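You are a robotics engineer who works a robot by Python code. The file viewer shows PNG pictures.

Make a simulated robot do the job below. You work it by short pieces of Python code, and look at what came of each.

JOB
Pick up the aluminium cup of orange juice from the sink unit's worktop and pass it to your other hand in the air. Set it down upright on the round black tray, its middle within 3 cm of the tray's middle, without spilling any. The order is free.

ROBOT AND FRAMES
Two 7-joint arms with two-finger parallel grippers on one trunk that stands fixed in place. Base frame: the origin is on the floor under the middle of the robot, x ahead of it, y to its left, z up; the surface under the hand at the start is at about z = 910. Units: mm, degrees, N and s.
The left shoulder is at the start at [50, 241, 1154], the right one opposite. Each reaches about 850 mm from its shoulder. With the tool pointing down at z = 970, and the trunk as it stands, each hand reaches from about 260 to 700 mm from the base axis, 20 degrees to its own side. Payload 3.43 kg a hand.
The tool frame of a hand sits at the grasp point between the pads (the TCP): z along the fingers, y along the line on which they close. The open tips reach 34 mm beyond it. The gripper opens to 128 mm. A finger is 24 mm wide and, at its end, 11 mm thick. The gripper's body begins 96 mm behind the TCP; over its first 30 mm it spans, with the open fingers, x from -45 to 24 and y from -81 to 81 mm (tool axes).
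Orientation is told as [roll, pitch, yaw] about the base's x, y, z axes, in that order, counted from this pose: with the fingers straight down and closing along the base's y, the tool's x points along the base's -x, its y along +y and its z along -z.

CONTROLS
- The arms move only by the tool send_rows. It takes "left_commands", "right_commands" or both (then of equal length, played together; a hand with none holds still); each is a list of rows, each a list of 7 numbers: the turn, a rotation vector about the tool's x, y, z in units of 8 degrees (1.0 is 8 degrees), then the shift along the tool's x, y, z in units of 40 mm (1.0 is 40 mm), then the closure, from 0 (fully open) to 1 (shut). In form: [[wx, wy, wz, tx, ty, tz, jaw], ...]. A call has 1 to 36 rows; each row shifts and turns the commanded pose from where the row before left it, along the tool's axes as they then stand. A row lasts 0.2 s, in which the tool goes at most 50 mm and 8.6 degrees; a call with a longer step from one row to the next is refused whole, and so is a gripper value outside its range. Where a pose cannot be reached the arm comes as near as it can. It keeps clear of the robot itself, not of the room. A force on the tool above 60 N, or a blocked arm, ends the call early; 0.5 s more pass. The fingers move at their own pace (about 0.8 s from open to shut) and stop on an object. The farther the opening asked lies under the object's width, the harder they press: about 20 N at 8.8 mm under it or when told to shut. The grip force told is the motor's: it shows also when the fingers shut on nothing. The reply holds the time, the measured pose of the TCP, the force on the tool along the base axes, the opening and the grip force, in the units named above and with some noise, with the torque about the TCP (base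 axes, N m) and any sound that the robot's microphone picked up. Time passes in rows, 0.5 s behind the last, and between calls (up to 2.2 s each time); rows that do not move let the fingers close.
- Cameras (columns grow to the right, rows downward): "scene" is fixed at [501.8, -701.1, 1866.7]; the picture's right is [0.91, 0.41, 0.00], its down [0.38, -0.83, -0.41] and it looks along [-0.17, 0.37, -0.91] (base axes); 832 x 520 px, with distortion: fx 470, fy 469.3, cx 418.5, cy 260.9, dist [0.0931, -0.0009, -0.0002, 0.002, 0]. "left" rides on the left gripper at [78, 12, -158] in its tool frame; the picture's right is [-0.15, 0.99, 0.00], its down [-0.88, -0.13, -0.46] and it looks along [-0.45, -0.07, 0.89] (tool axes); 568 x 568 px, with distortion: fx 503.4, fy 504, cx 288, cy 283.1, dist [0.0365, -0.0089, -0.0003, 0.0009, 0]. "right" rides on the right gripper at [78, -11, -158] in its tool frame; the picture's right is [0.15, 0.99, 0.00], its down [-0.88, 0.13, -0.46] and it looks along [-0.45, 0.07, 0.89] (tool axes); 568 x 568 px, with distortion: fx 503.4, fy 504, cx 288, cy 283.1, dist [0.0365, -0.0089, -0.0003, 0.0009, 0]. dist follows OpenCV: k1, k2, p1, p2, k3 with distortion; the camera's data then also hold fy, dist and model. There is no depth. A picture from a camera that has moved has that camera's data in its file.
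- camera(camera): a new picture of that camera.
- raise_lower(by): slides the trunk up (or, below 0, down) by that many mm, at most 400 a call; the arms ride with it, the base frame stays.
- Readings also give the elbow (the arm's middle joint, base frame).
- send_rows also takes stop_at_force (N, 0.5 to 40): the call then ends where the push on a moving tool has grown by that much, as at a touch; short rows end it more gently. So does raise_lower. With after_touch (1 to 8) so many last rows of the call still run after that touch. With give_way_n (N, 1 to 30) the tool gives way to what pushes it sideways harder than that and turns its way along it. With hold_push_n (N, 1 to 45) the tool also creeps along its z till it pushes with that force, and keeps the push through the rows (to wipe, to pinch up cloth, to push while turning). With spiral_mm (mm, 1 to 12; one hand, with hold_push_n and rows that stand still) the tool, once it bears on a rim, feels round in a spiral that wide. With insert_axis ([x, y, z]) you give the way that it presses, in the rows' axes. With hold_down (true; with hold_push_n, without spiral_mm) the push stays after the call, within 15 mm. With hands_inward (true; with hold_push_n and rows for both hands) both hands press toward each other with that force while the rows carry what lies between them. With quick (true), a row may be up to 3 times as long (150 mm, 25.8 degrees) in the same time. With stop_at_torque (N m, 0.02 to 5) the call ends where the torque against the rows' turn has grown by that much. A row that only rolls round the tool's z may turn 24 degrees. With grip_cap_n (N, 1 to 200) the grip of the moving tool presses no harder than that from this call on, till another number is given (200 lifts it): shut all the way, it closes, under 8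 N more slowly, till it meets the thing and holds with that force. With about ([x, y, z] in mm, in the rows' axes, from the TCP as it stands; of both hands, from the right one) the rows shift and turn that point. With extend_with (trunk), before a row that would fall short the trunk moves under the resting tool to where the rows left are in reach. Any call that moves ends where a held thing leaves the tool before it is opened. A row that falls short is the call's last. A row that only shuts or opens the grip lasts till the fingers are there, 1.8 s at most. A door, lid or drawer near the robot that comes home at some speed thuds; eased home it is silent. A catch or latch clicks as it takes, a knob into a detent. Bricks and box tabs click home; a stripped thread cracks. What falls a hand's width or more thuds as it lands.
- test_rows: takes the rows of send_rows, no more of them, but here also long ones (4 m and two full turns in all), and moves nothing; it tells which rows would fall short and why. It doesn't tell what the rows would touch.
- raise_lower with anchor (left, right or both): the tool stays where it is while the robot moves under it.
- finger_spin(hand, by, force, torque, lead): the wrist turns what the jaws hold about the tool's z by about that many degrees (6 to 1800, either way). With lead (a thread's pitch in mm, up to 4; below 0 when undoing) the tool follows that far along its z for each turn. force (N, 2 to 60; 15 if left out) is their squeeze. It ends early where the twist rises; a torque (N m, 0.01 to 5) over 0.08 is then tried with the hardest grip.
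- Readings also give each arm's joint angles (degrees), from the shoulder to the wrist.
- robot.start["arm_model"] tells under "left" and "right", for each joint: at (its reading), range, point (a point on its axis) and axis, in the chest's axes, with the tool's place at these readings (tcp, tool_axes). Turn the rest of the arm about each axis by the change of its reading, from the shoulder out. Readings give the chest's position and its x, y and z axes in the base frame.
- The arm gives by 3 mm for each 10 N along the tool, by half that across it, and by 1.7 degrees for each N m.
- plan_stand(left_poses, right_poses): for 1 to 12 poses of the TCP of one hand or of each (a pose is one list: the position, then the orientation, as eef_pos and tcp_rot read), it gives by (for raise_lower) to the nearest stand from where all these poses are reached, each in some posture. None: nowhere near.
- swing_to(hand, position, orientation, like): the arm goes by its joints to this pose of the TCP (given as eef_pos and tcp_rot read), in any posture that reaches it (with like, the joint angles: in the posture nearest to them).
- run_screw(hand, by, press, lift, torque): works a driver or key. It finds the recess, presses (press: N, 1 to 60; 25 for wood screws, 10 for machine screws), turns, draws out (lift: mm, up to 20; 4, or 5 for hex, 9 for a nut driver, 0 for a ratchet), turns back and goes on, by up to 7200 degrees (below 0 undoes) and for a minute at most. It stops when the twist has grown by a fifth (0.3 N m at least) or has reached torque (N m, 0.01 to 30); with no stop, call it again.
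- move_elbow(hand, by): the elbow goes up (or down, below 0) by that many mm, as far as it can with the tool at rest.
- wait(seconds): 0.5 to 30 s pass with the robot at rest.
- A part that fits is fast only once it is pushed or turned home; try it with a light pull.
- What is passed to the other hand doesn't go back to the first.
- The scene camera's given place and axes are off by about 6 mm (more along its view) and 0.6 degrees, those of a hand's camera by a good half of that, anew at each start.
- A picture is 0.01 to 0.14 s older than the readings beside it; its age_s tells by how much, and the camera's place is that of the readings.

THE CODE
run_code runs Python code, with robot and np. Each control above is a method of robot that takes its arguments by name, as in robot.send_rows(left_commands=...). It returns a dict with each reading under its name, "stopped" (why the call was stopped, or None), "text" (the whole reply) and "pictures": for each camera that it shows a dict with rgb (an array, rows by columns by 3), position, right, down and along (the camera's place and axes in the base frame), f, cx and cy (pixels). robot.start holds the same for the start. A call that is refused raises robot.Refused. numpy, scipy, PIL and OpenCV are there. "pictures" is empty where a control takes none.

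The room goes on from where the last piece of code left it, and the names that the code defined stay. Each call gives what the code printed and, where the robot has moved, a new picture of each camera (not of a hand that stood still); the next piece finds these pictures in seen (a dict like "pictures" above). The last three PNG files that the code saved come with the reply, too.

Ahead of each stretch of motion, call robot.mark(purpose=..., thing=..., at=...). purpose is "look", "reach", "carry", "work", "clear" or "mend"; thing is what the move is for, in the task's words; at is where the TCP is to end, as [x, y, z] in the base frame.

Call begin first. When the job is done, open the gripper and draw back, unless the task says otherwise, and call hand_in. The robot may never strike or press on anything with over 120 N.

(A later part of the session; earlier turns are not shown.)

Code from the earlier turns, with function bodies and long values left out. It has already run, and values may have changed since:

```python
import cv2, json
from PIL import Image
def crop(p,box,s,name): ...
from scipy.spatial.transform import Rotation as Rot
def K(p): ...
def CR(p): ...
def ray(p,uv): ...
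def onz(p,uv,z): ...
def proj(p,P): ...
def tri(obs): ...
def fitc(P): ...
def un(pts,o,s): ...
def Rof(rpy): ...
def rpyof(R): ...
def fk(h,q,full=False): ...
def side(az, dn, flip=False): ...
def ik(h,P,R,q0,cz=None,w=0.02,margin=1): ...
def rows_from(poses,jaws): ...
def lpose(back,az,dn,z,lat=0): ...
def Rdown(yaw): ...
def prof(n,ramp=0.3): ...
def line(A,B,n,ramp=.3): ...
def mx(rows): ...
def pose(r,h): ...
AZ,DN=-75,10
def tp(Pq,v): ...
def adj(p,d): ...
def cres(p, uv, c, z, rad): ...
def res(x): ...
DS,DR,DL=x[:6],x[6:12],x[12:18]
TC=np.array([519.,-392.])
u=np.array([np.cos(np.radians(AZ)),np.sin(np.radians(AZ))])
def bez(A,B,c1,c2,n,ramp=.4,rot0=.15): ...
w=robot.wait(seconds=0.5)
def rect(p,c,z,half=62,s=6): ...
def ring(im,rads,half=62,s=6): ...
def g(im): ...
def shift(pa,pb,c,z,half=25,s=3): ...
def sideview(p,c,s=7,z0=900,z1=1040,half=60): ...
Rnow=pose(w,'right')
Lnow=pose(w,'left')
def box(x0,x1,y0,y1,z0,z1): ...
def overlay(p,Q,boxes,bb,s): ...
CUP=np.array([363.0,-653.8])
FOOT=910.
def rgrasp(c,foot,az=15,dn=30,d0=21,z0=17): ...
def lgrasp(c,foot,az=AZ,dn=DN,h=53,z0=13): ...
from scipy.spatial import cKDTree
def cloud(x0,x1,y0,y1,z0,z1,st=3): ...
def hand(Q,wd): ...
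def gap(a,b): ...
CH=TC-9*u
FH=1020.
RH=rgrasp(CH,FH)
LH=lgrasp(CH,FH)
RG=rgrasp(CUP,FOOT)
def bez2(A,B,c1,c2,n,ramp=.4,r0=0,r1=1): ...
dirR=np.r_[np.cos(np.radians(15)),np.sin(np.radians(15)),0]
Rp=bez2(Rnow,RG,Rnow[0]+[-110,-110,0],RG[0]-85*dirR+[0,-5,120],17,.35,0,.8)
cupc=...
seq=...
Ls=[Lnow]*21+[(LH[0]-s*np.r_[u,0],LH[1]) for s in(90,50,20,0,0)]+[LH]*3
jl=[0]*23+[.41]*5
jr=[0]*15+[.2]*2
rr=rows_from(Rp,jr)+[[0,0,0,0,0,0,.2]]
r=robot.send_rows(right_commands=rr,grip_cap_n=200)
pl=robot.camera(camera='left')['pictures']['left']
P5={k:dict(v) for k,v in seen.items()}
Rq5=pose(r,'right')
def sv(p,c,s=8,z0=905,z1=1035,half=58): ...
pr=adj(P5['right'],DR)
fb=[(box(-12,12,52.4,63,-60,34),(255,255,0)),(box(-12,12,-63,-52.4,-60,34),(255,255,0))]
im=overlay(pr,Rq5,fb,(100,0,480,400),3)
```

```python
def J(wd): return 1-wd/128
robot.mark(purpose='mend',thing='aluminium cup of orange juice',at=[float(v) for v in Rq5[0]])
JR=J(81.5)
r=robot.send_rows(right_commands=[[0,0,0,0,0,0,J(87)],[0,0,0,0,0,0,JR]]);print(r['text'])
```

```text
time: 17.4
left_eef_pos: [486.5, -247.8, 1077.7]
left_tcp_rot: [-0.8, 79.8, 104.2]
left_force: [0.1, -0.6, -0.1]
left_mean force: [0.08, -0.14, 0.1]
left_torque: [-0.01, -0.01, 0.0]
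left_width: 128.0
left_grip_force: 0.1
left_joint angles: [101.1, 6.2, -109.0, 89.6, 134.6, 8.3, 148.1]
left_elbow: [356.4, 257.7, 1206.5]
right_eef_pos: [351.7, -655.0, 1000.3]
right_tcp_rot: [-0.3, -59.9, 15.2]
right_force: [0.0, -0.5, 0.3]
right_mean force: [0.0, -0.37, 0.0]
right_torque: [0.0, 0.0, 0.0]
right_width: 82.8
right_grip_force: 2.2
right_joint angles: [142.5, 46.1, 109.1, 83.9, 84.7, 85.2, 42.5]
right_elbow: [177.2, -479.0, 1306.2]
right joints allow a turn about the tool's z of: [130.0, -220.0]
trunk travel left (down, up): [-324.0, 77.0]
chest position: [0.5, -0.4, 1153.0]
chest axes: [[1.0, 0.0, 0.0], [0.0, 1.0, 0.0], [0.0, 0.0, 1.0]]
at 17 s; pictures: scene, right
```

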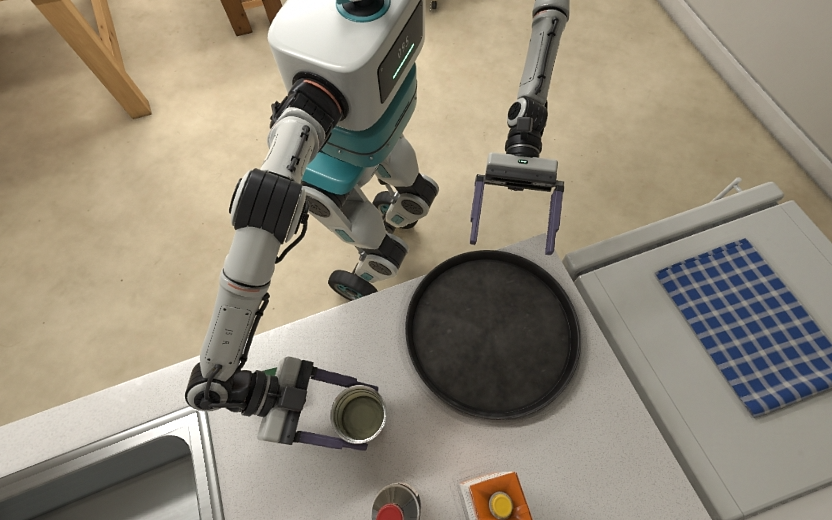

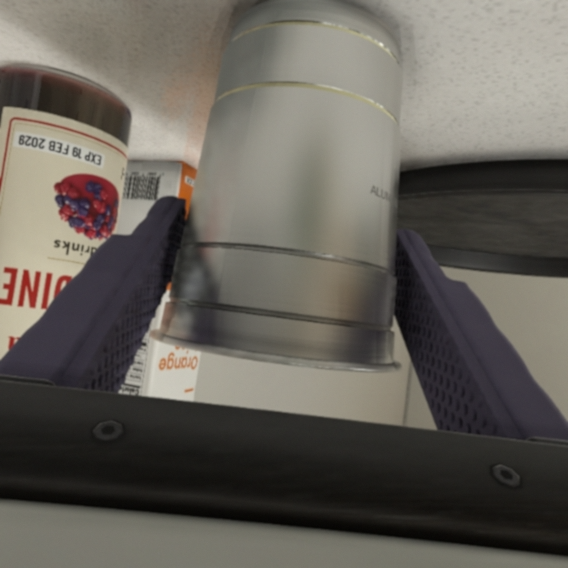

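```python
P6={k:dict(v) for k,v in seen.items()}
JR=J(79.4)
r=robot.send_rows(right_commands=[[0,0,0,0,0,0,JR]]);print(r['text'])
w=robot.wait(seconds=0.5);print(w['right_width'],w['right_grip_force'],w['right_mean force'],w['time'])
```

```text
time: 18.2
left_eef_pos: [486.4, -247.9, 1077.7]
left_tcp_rot: [-0.8, 79.8, 104.2]
left_force: [0.5, -1.3, 0.7]
left_mean force: [0.21, 0.08, 0.19]
left_torque: [0.04, 0.04, 0.0]
left_width: 128.0
left_grip_force: 0.1
left_joint angles: [101.2, 6.2, -109.0, 89.6, 134.6, 8.3, 148.1]
left_elbow: [356.4, 257.7, 1206.5]
right_eef_pos: [351.7, -655.0, 1000.3]
right_tcp_rot: [-0.3, -59.9, 15.2]
right_force: [-0.2, -0.2, 0.1]
right_mean force: [0.19, -0.12, 0.22]
right_torque: [-0.02, 0.05, 0.0]
right_width: 82.0
right_grip_force: 5.4
right_joint angles: [142.5, 46.1, 109.1, 83.9, 84.7, 85.2, 42.5]
right_elbow: [177.2, -479.0, 1306.2]
right joints allow a turn about the tool's z of: [130.0, -220.0]
trunk travel left (down, up): [-324.0, 77.0]
chest position: [0.5, -0.4, 1152.9]
chest axes: [[1.0, 0.0, 0.0], [0.0, 1.0, 0.0], [0.0, 0.0, 1.0]]
81.9 5.6 [-0.34, 0.16, 0.09] 18.7
at 19 s; pictures: scene
```

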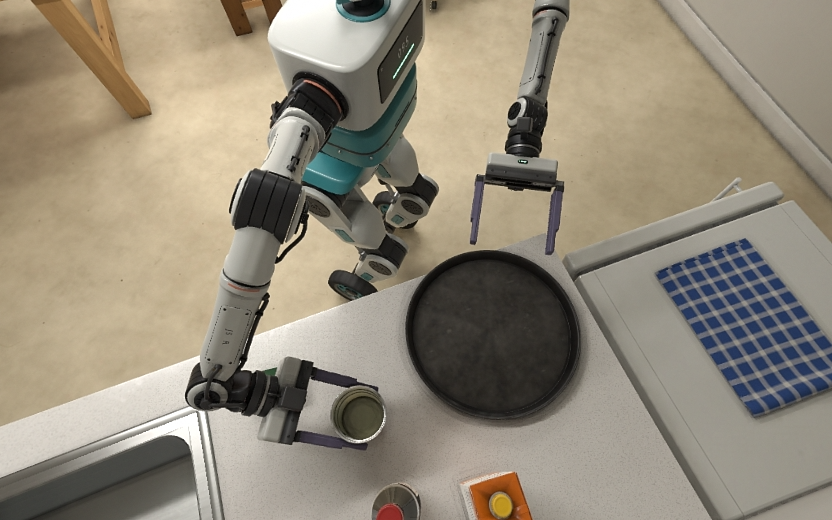

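```python
P7=robot.camera(camera='right')['pictures']['right']
A=pose(w,'right');B=(A[0]+[0,0,12],A[1])
robot.mark(purpose='carry',thing='aluminium cup of orange juice',at=[float(v) for v in B[0]])
r=robot.send_rows(right_commands=rows_from(line(A,B,4,.5),[JR]*4));print(r['text'])
w=robot.wait(seconds=0.5);print(w['right_width'],w['right_grip_force'],w['right_mean force'],w['time'])
P8=robot.camera(camera='right')['pictures']['right']
Image.fromarray(np.hstack([P7['rgb'][:400,100:480],P8['rgb'][:400,100:480]])).resize((1520,800),Image.BICUBIC).save('a.png')
pl=robot.camera(camera='left')['pictures']['left'];crop(pl,(420,0,568,210),5,'b.png')
```

```text
time: 19.7
left_eef_pos: [486.5, -247.9, 1077.7]
left_tcp_rot: [-0.7, 79.7, 104.2]
left_force: [0.7, -0.2, 0.7]
left_torque: [0.01, 0.0, -0.05]
left_width: 128.0
left_grip_force: 0.1
left_joint angles: [101.2, 6.2, -109.0, 89.6, 134.6, 8.3, 148.1]
left_elbow: [356.4, 257.7, 1206.5]
right_eef_pos: [349.6, -658.0, 1012.2]
right_tcp_rot: [-0.1, -59.9, 15.0]
right_force: [-0.1, 0.0, -1.9]
right_torque: [0.02, 0.02, -0.01]
right_width: 81.9
right_grip_force: 6.0
right_joint angles: [143.3, 44.9, 107.7, 84.0, 84.5, 86.0, 43.7]
right_elbow: [180.1, -473.4, 1316.6]
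right joints allow a turn about the tool's z of: [120.0, -220.0]
trunk travel left (down, up): [-324.0, 77.0]
chest position: [0.6, -0.5, 1152.9]
chest axes: [[1.0, 0.0, -0.0001], [0.0, 1.0, 0.0001], [0.0001, -0.0001, 1.0]]
81.9 6.1 [-0.08, -0.18, -2.02] 20.2
at 20 s; pictures: scene, right, a.png, b.png
```

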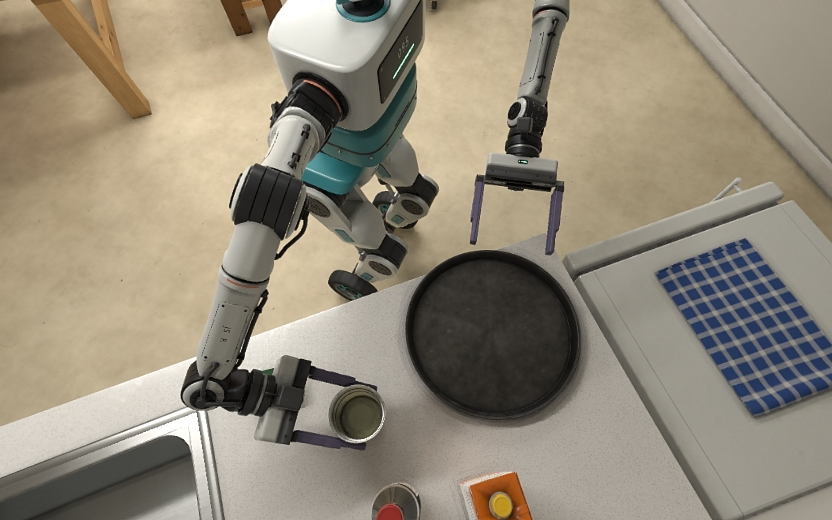

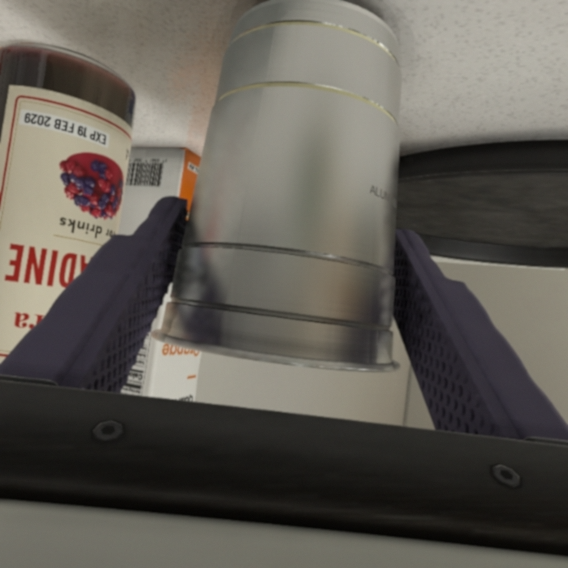

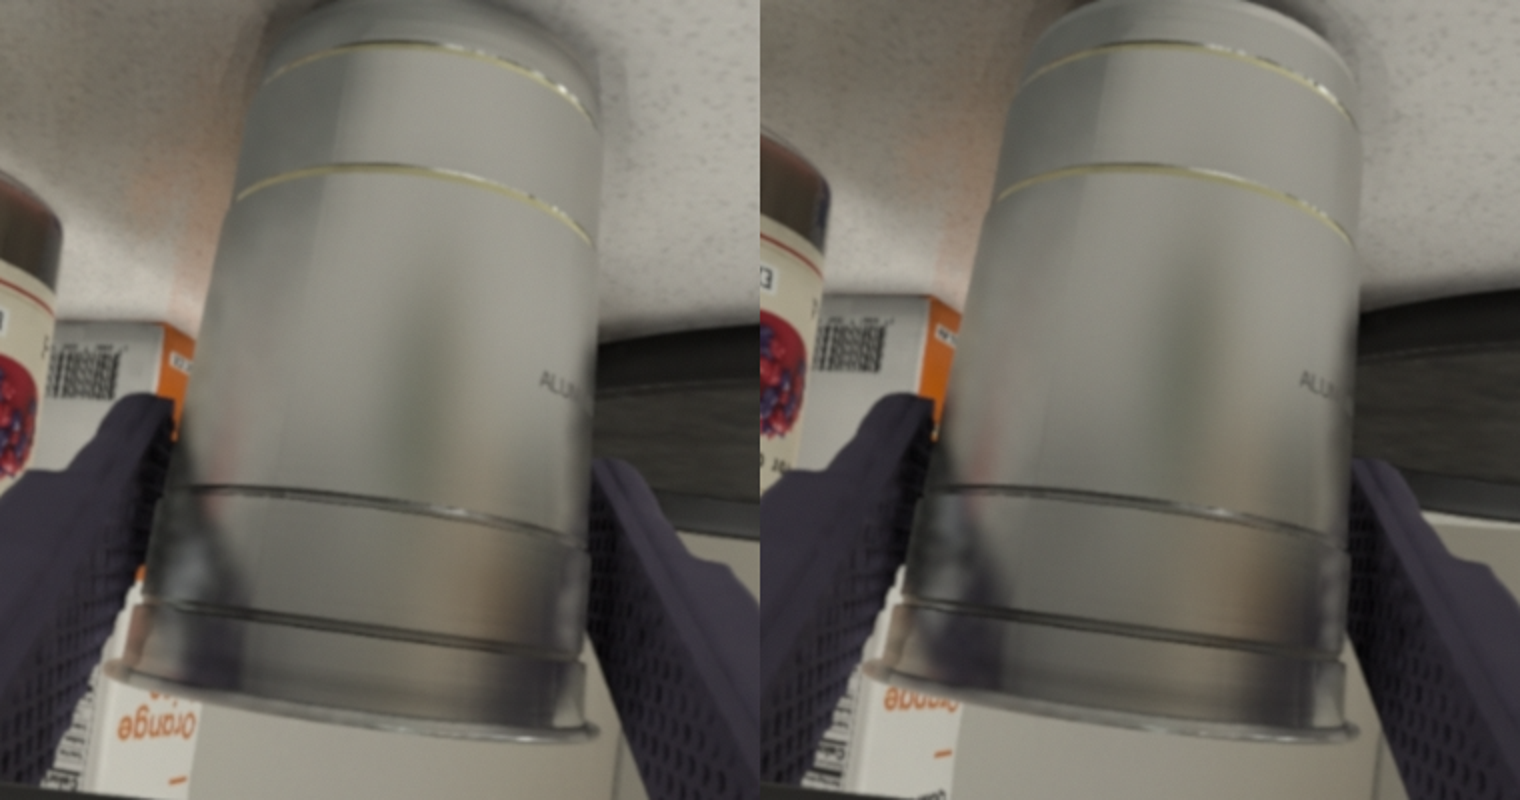

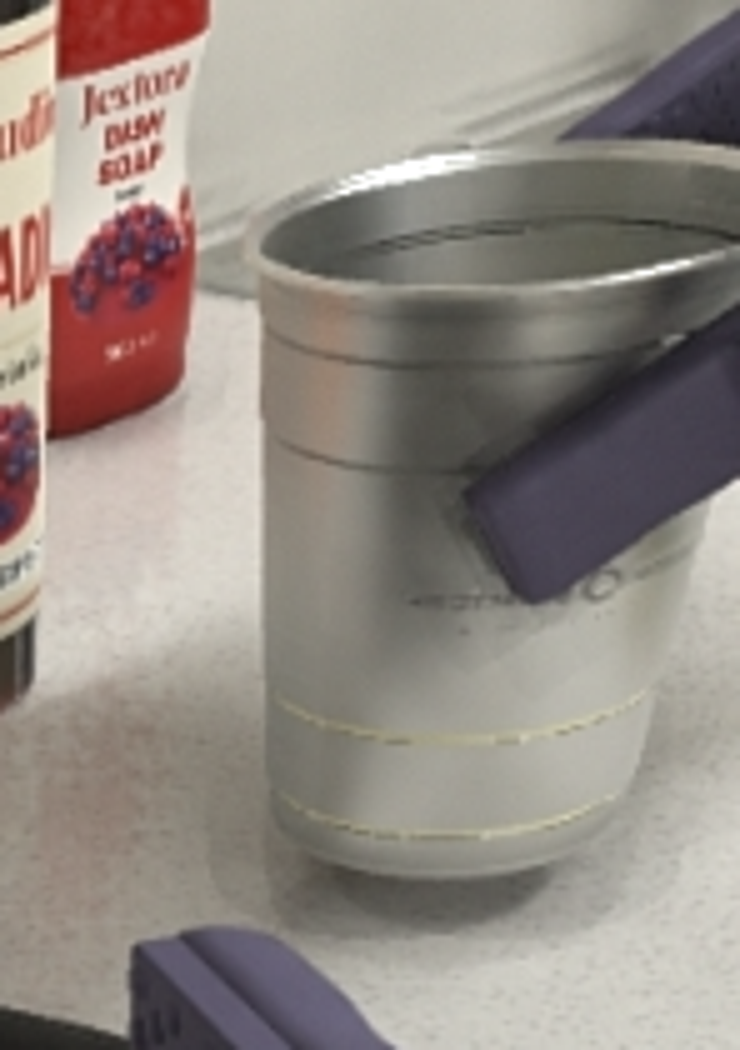

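```python
A=(np.array([349.2,-657.8,1012.0]),RG[1])
CH=TC-9*u
B=(np.r_[CH,1110.3]-11*dirR,RG[1])
Rp=bez(A,B,A[0]+[5,10,95],B[0]+[-85,-150,0],17,.42)
rr=rows_from(Rp,[JR]*17);print(mx(rr),B[0])
Lnow=pose(w,'left')
seq=Rp+[B]*5+[(B[0]-s*B[1][:,2],B[1]) for s in(50,100,140)]
Ls=[Lnow]*18+[(LH[0]-s*np.r_[u,0],LH[1]) for s in(90,50,20,0,0)]+[LH]*3
t=robot.test_rows(left_commands=rows_from(Ls,[0]*21+[.41]*4),right_commands=rows_from(seq,[JR]*22+[0]*3))['text'];print(t)
print([gap(hand(p,82),hand(Lnow,128)) for p in Rp[-6:]])
if 'short' not in t:
    robot.mark(purpose='carry',thing='aluminium cup of orange juice',at=[float(v) for v in B[0]])
    r=robot.send_rows(right_commands=rr);print(r['text'])
    pl=robot.camera(camera='left')['pictures']['left'];Image.fromarray(pl['rgb']).resize((1136,1136),Image.BICUBIC).save('a.png')
```

```text
(np.float64(0.0), np.float64(30.1)) [ 506.  -386.2 1110.3]
every row is in reach
[np.float64(99.7), np.float64(82.4), np.float64(70.1), np.float64(62.3), np.float64(58.3), np.float64(57.1)]
time: 23.9
left_eef_pos: [486.6, -247.9, 1077.6]
left_tcp_rot: [-0.6, 79.7, 104.3]
left_force: [0.7, 0.6, 0.6]
left_torque: [0.01, -0.02, -0.02]
left_width: 128.0
left_grip_force: 0.0
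left_joint angles: [101.3, 6.2, -109.0, 89.6, 134.7, 8.3, 148.2]
left_elbow: [351.5, 257.0, 1207.4]
right_eef_pos: [505.7, -386.9, 1112.0]
right_tcp_rot: [-0.3, -59.8, 15.6]
right_force: [0.9, -0.3, -2.8]
right_torque: [-0.05, 0.0, -0.02]
right_width: 81.9
right_grip_force: 5.9
right_joint angles: [147.7, -8.2, 128.0, 120.8, 106.3, 70.3, 55.4]
right_elbow: [226.1, -210.8, 1406.2]
right joints allow a turn about the tool's z of: [120.0, -120.0]
trunk travel left (down, up): [-324.0, 77.0]
chest position: [-0.4, -0.3, 1152.2]
chest axes: [[1.0, 0.0, -0.0003], [0.0, 1.0, 0.0001], [0.0003, -0.0001, 1.0]]
at 24 s; pictures: scene, right, a.png
```

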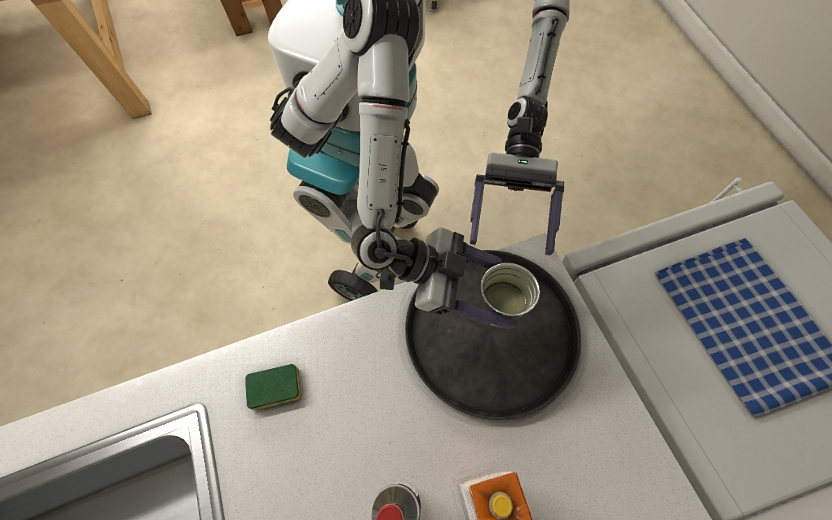

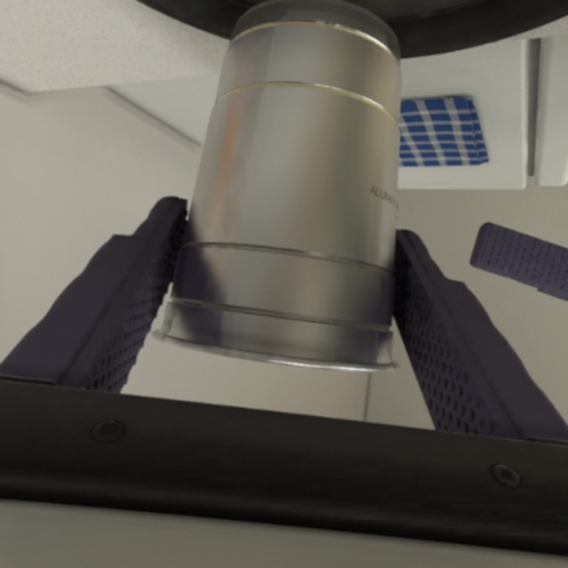

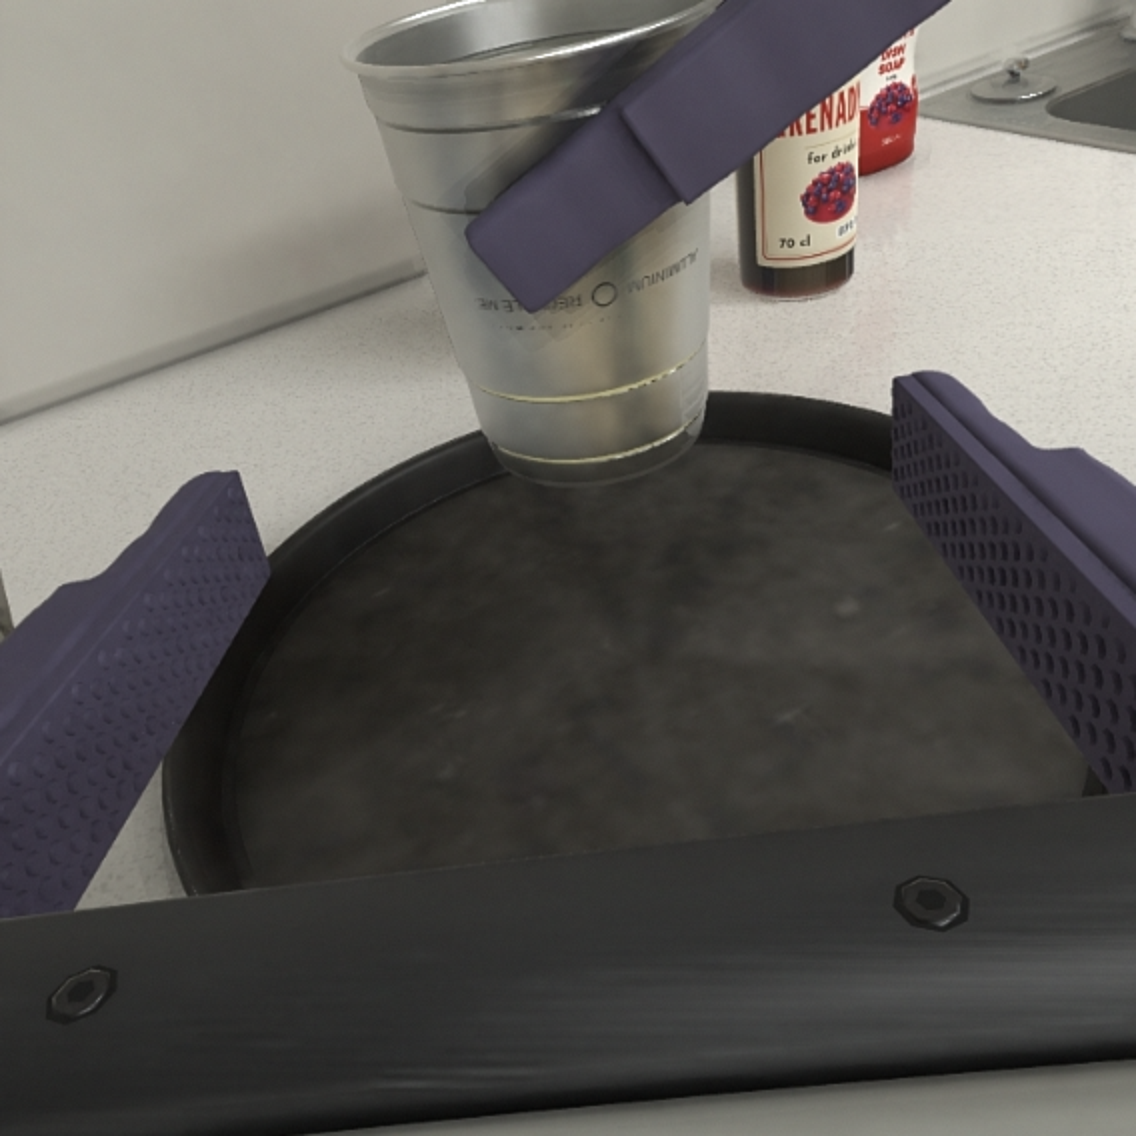

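```python
P9={k:dict(v) for k,v in seen.items()};P9['left']=pl
Rq9=pose(r,'right');Lq9=pose(r,'left')
cH=Rq9[0][:2]+11*dirR[:2];fH=Rq9[0][2]-90.3;print(cH,fH)
im=sideview(adj(pl,DL),cH,7,1005,1145,60);Image.fromarray(im).save('a.png')
Image.fromarray(ring(rect(adj(P9['scene'],DS),cH,fH+116),[47.8])).save('b.png')
tp_=un([(466,230),(533,312)],(0,0),2)
print('near finger tip pred',(proj(adj(pl,DL),[tp(Rq9,(x_,y_,34)) for x_ in(-12,12) for y_ in(41,52)])+.5)*2)
print('left tip in right cam',proj(adj(P9['right'],DR),[tp(Lq9,(x_,y_,34)) for x_ in(-12,12) for y_ in(-64,64)]))
```

```text
[ 516.3 -384.1] 1021.7
near finger tip pred [[461.1 220.8]
 [458.4 237.4]
 [527.7 296.8]
 [527.4 315.3]]
left tip in right cam [[486.7 221.1]
 [707.5 139.6]
 [474.2 263.6]
 [685.4 220.6]]
at 24 s; pictures: a.png, b.png
```

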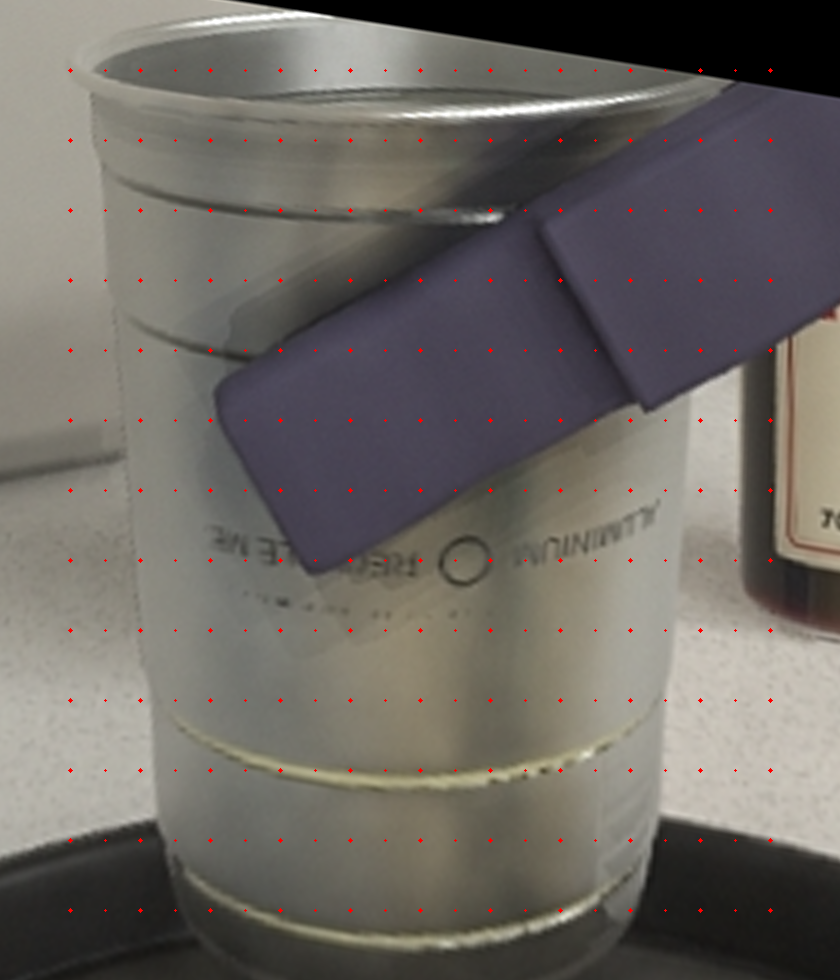

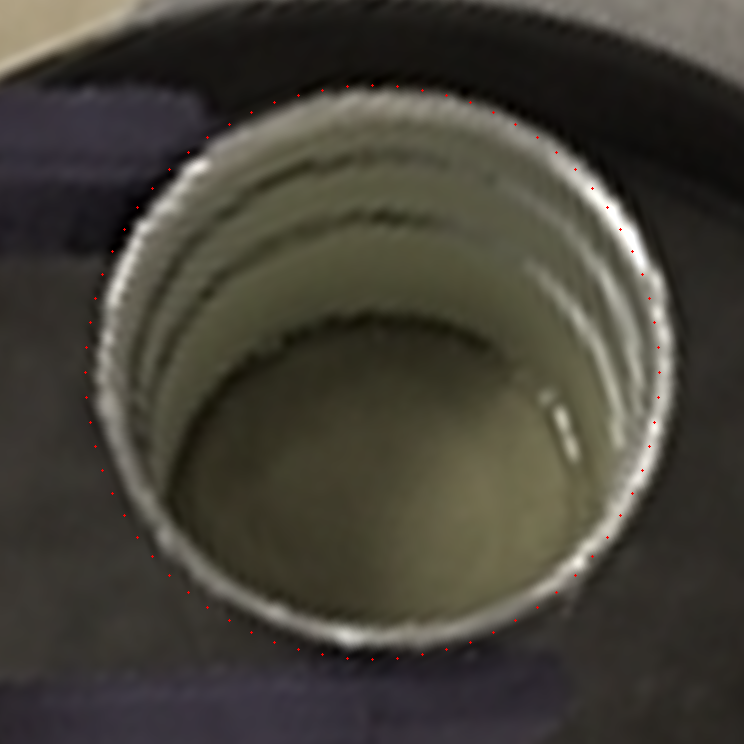

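```python
cH=np.array([518.3,-383.4]);fH=1021.
LH=lgrasp(cH,fH);LH=(LH[0],Lq9[1]);print(LH[0])
Lp=line(Lq9,LH,9,.45)
lr=rows_from(Lp,[0]*5+[J(98)]*4)
print(mx(lr),[gap(hand(p,98),hand(Rq9,82)) for p in Lp[4:]],gap(hand(LH,78),hand(Rq9,82)),gap(hand(LH,78),hand(Rq9,128)))
t=robot.test_rows(left_commands=lr)['text'];print(t)
if 'short' not in t:
    robot.mark(purpose='reach',thing='aluminium cup of orange juice',at=[float(v) for v in LH[0]])
    r=robot.send_rows(left_commands=lr);print(r['text'])
    pr=robot.camera(camera='right')['pictures']['right'];Image.fromarray(pr['rgb'][::-1,::-1]).resize((1136,1136),Image.BICUBIC).save('a.png')
```

```text
[ 515.  -371.  1076.3]
(np.float64(0.0), np.float64(20.8)) [np.float64(28.4), np.float64(25.8), np.float64(23.1), np.float64(20.9), np.float64(19.5), np.float64(18.9)] 13.9 10.3
every row is in reach
time: 26.1
left_eef_pos: [511.6, -370.4, 1077.0]
left_tcp_rot: [-0.2, 79.6, 104.5]
left_force: [-0.4, -0.5, -0.2]
left_torque: [0.0, 0.03, 0.02]
left_width: 98.3
left_grip_force: 0.0
left_joint angles: [89.7, -17.1, -96.7, 54.7, 130.3, -6.1, 142.7]
left_elbow: [341.6, 130.3, 1147.0]
right_eef_pos: [505.4, -386.8, 1112.2]
right_tcp_rot: [-0.2, -59.8, 15.6]
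right_force: [-1.1, 0.4, -3.0]
right_torque: [0.0, 0.02, -0.02]
right_width: 81.9
right_grip_force: 5.3
right_joint angles: [147.7, -8.2, 128.0, 120.8, 106.2, 70.3, 55.4]
right_elbow: [226.1, -210.8, 1406.2]
left joints allow a turn about the tool's z of: [330.0, -50.0]
trunk travel left (down, up): [-324.0, 77.0]
chest position: [-0.4, -0.5, 1152.2]
chest axes: [[1.0, 0.0, -0.0002], [0.0, 1.0, 0.0002], [0.0002, -0.0002, 1.0]]
at 26 s; pictures: scene, left, a.png
```

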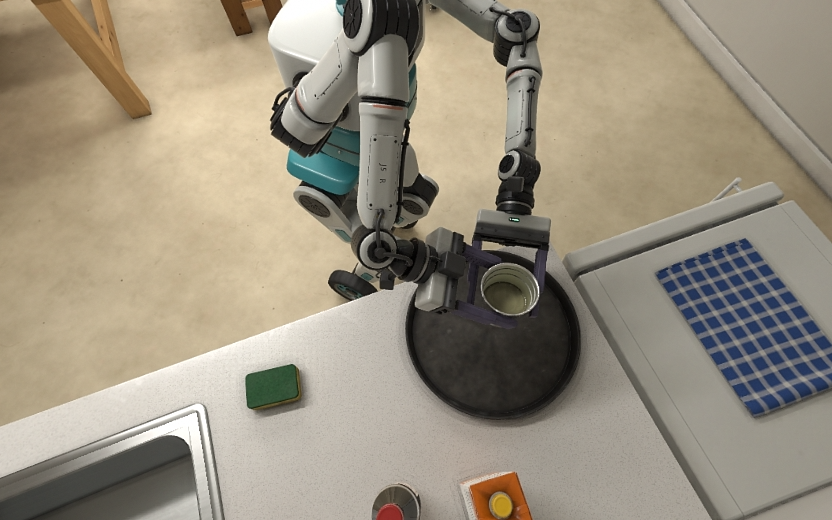

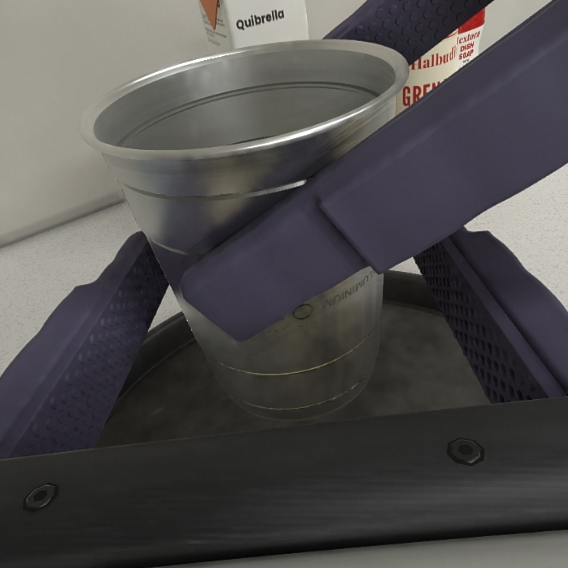

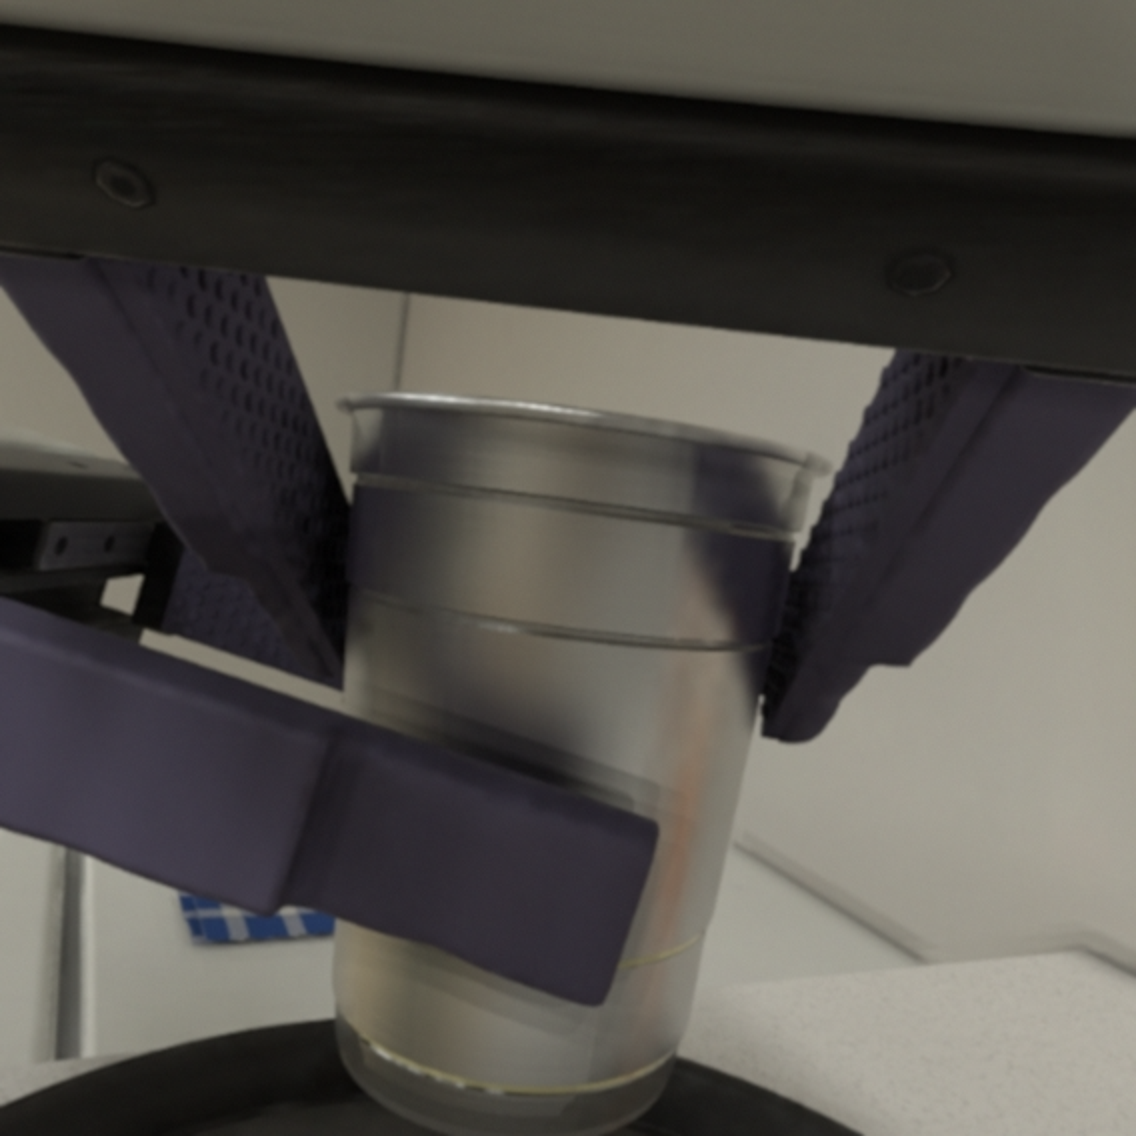

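```python
def lateral(p,Lq_,wd,name):
    q=adj(p,DL)
    # resample on the tool's x-y plane through the cup's axis (tool z=13), and draw the modelled pads
    s=8;ys=(np.arange(140*s)+.5)/s-70;xs=70-(np.arange(130*s)+.5)/s
    Y,X=np.meshgrid(ys,xs);e=Lq_[1][:,1];o=tp(Lq_,(0,0,13))
    P=o+Y.reshape(-1,1)*e+X.reshape(-1,1)*np.array([0,0,1.])
    uv=proj(q,P);im=cv2.remap(p['rgb'],uv[:,0].reshape(X.shape).astype('f4'),uv[:,1].reshape(X.shape).astype('f4'),cv2.INTER_CUBIC)
    im=(255*(im/255.)**.6).astype('u1')
    for zz in range(-50,61,10):
        for aa in range(-60,61,5): cv2.circle(im,(int((aa+70)*s),int((70-zz)*s)),3 if aa==0 else(2 if aa%10==0 else 1),(255,0,0),-1)
    Image.fromarray(im).save(name)
    h=wd/2+1.2
    fb=[(box(-12,12,h,h+11,-40,34),(255,255,0)),(box(-12,12,-h-11,-h,-40,34),(255,255,0))]
    Image.fromarray(overlay(q,Lq_,fb,(60,190,540,430),3)).save('b.png')
P10={k:dict(v) for k,v in seen.items()};Lq10=pose(r,'left')
lateral(P10['left'],Lq10,98.3,'a.png')
print(Lq10[1].T@(np.r_[cH,1074]-Lq10[0]), Lq10[1].T@(P10['left']['position']-Lq10[0]))
```

```text
[-0.4 -3.2 14.6] [  78.     9.7 -157.8]
at 26 s; pictures: a.png, b.png
```

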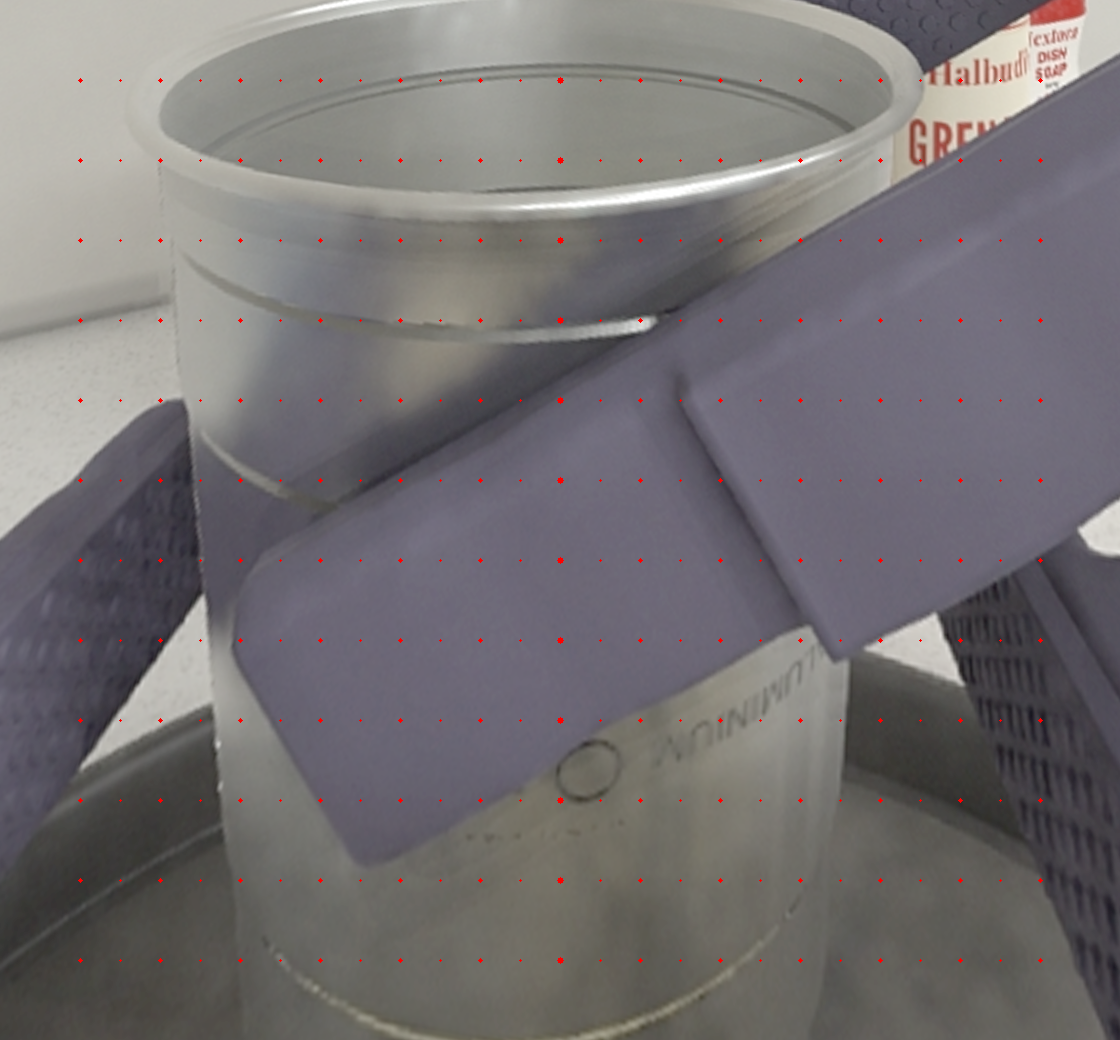

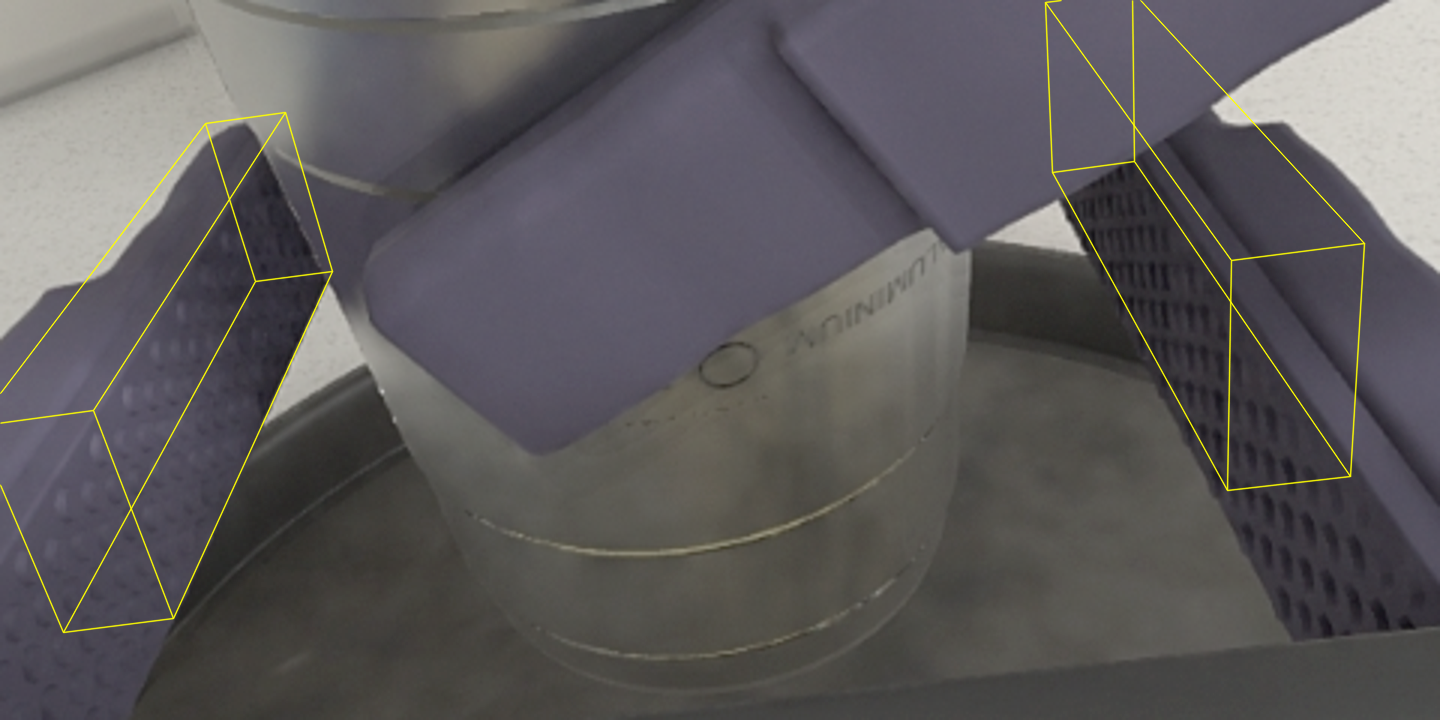

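```python
lr=[[0,0,0,0,-1.75/40,0,J(98)],[0,0,0,0,-1.75/40,0,J(89)]]
t=robot.test_rows(left_commands=lr)['text'];print(t)
if 'short' not in t:
    robot.mark(purpose='reach',thing='aluminium cup of orange juice',at=[float(v) for v in tp(Lq10,(0,-3.5,0))])
    r=robot.send_rows(left_commands=lr);print(r['text'])
    pl=robot.camera(camera='left')['pictures']['left'];Lq11=pose(r,'left')
    lateral(pl,Lq11,r['left_width'],'a.png')
```

```text
every row is in reach
time: 26.9
left_eef_pos: [517.1, -371.0, 1077.7]
left_tcp_rot: [-0.3, 79.6, 104.4]
left_force: [0.3, 0.9, 0.7]
left_torque: [0.01, -0.01, -0.02]
left_width: 88.9
left_grip_force: 0.1
left_joint angles: [88.7, -17.2, -95.2, 53.4, 129.8, -7.4, 141.3]
left_elbow: [340.4, 131.6, 1143.8]
right_eef_pos: [505.3, -386.6, 1112.4]
right_tcp_rot: [-0.1, -59.9, 15.6]
right_force: [0.4, -0.7, -2.4]
right_torque: [0.01, 0.01, -0.05]
right_width: 81.9
right_grip_force: 6.0
right_joint angles: [147.7, -8.3, 128.0, 120.9, 106.2, 70.3, 55.4]
right_elbow: [226.6, -210.2, 1407.3]
left joints allow a turn about the tool's z of: [140.0, -60.0]
trunk travel left (down, up): [-324.0, 77.0]
chest position: [-0.4, -0.4, 1152.2]
chest axes: [[1.0, 0.0, -0.0002], [0.0, 1.0, 0.0001], [0.0002, -0.0001, 1.0]]
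at 27 s; pictures: scene, left, a.png, b.png
```

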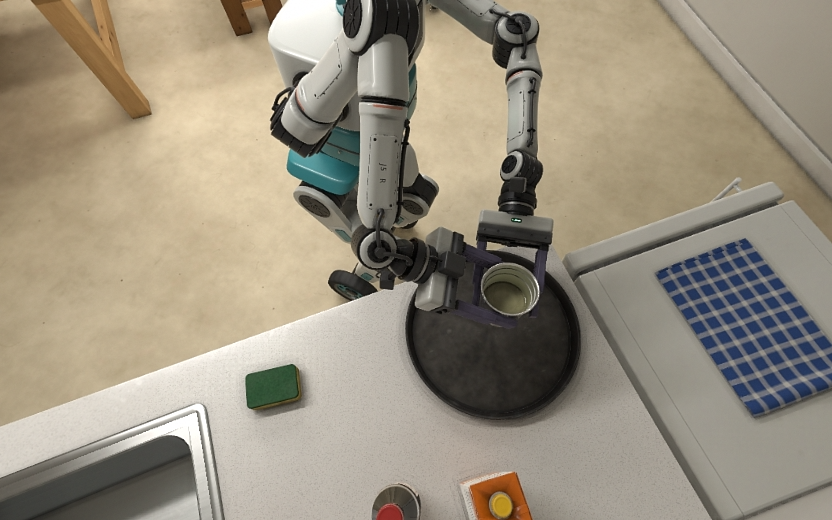

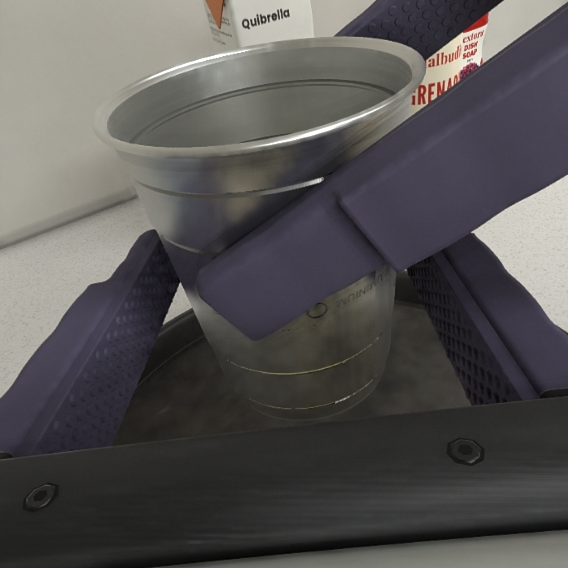

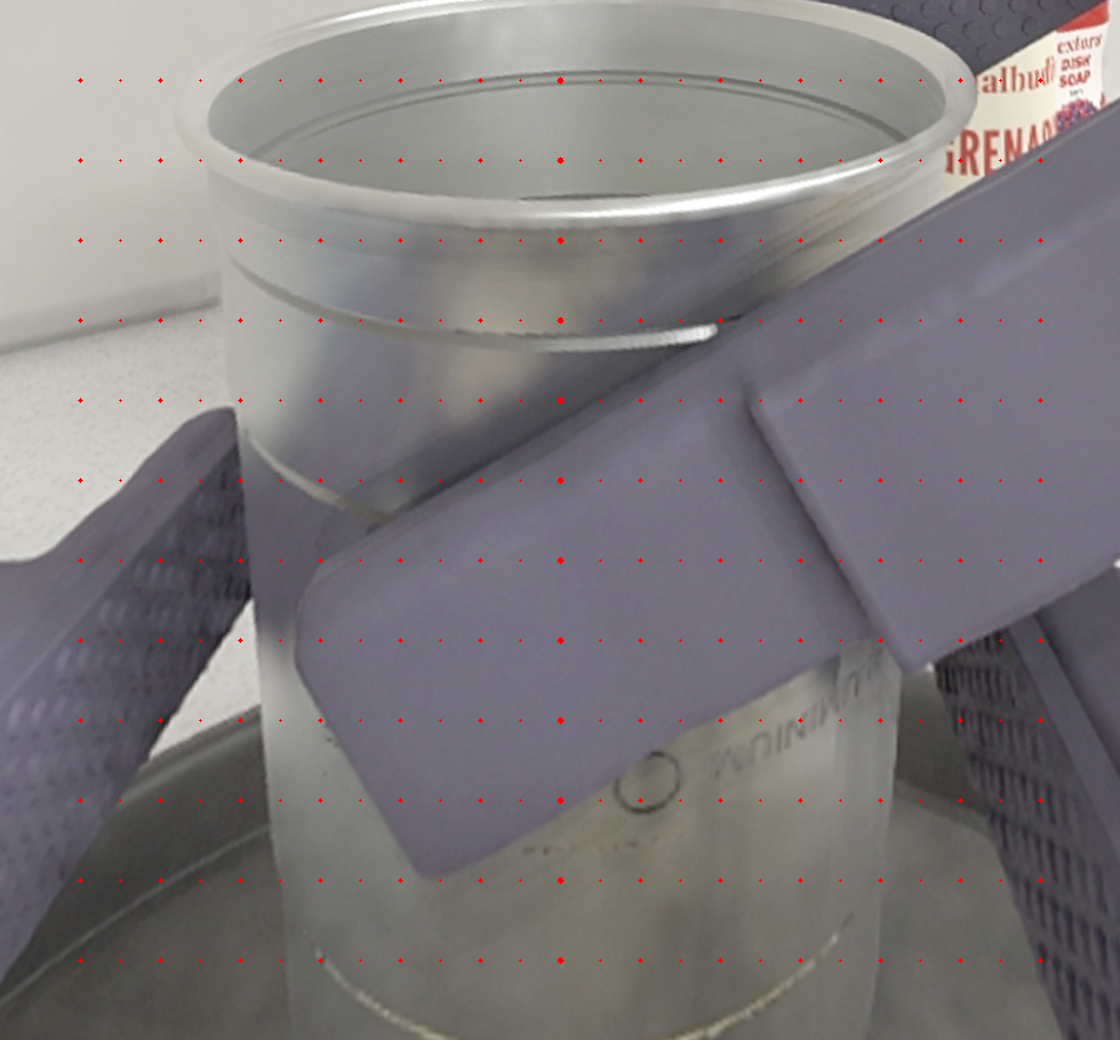

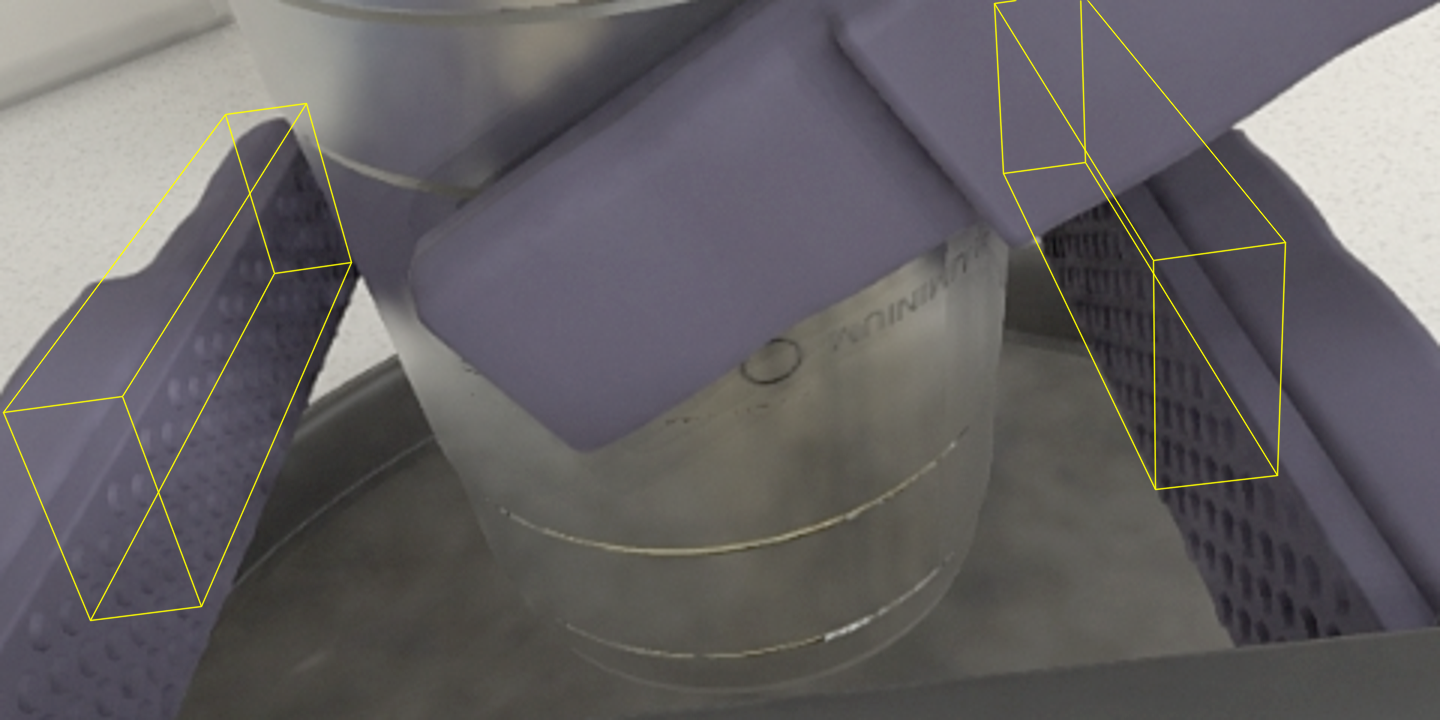

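```python
P11=dict(pl);JL=J(77.0)
r=robot.send_rows(left_commands=[[0,0,0,0,0,0,J(83.5)],[0,0,0,0,0,0,JL]]);print(r['text'])
w=robot.wait(seconds=0.5);print({k:w[k] for k in w if 'width' in k or 'force' in k})
pr=robot.camera(camera='right')['pictures']['right'];Image.fromarray(pr['rgb'][::-1,::-1]).save('a.png')
```

```text
time: 27.9
left_eef_pos: [516.6, -371.4, 1077.2]
left_tcp_rot: [-0.6, 79.5, 104.0]
left_force: [-1.4, 0.1, -0.3]
left_mean force: [-0.61, -0.22, 0.08]
left_torque: [-0.01, -0.02, -0.06]
left_width: 79.5
left_grip_force: 4.4
left_joint angles: [88.6, -17.3, -95.1, 53.4, 129.8, -7.5, 141.2]
left_elbow: [339.9, 130.0, 1142.5]
right_eef_pos: [507.3, -387.3, 1111.3]
right_tcp_rot: [-0.2, -59.9, 15.6]
right_force: [1.2, -0.1, -0.7]
right_mean force: [0.81, 0.01, -1.8]
right_torque: [0.03, -0.03, -0.01]
right_width: 81.9
right_grip_force: 6.0
right_joint angles: [147.7, -8.3, 128.0, 120.8, 106.3, 70.3, 55.4]
right_elbow: [225.5, -210.4, 1404.0]
left joints allow a turn about the tool's z of: [140.0, -60.0]
trunk travel left (down, up): [-324.0, 77.0]
chest position: [-0.4, -0.4, 1152.2]
chest axes: [[1.0, 0.0, -0.0002], [0.0, 1.0, 0.0001], [0.0002, -0.0001, 1.0]]
{'left_force': [-2.3, 0.1, 0.5], 'left_mean force': [-2.46, 0.6, -0.22], 'left_width': 79.5, 'left_grip_force': 4.9, 'right_force': [2.8, 0.1, -0.8], 'right_mean force': [2.03, -0.21, -1.06], 'right_width': 81.9, 'right_grip_force': 5.7}
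at 28 s; pictures: scene, left, a.png
```

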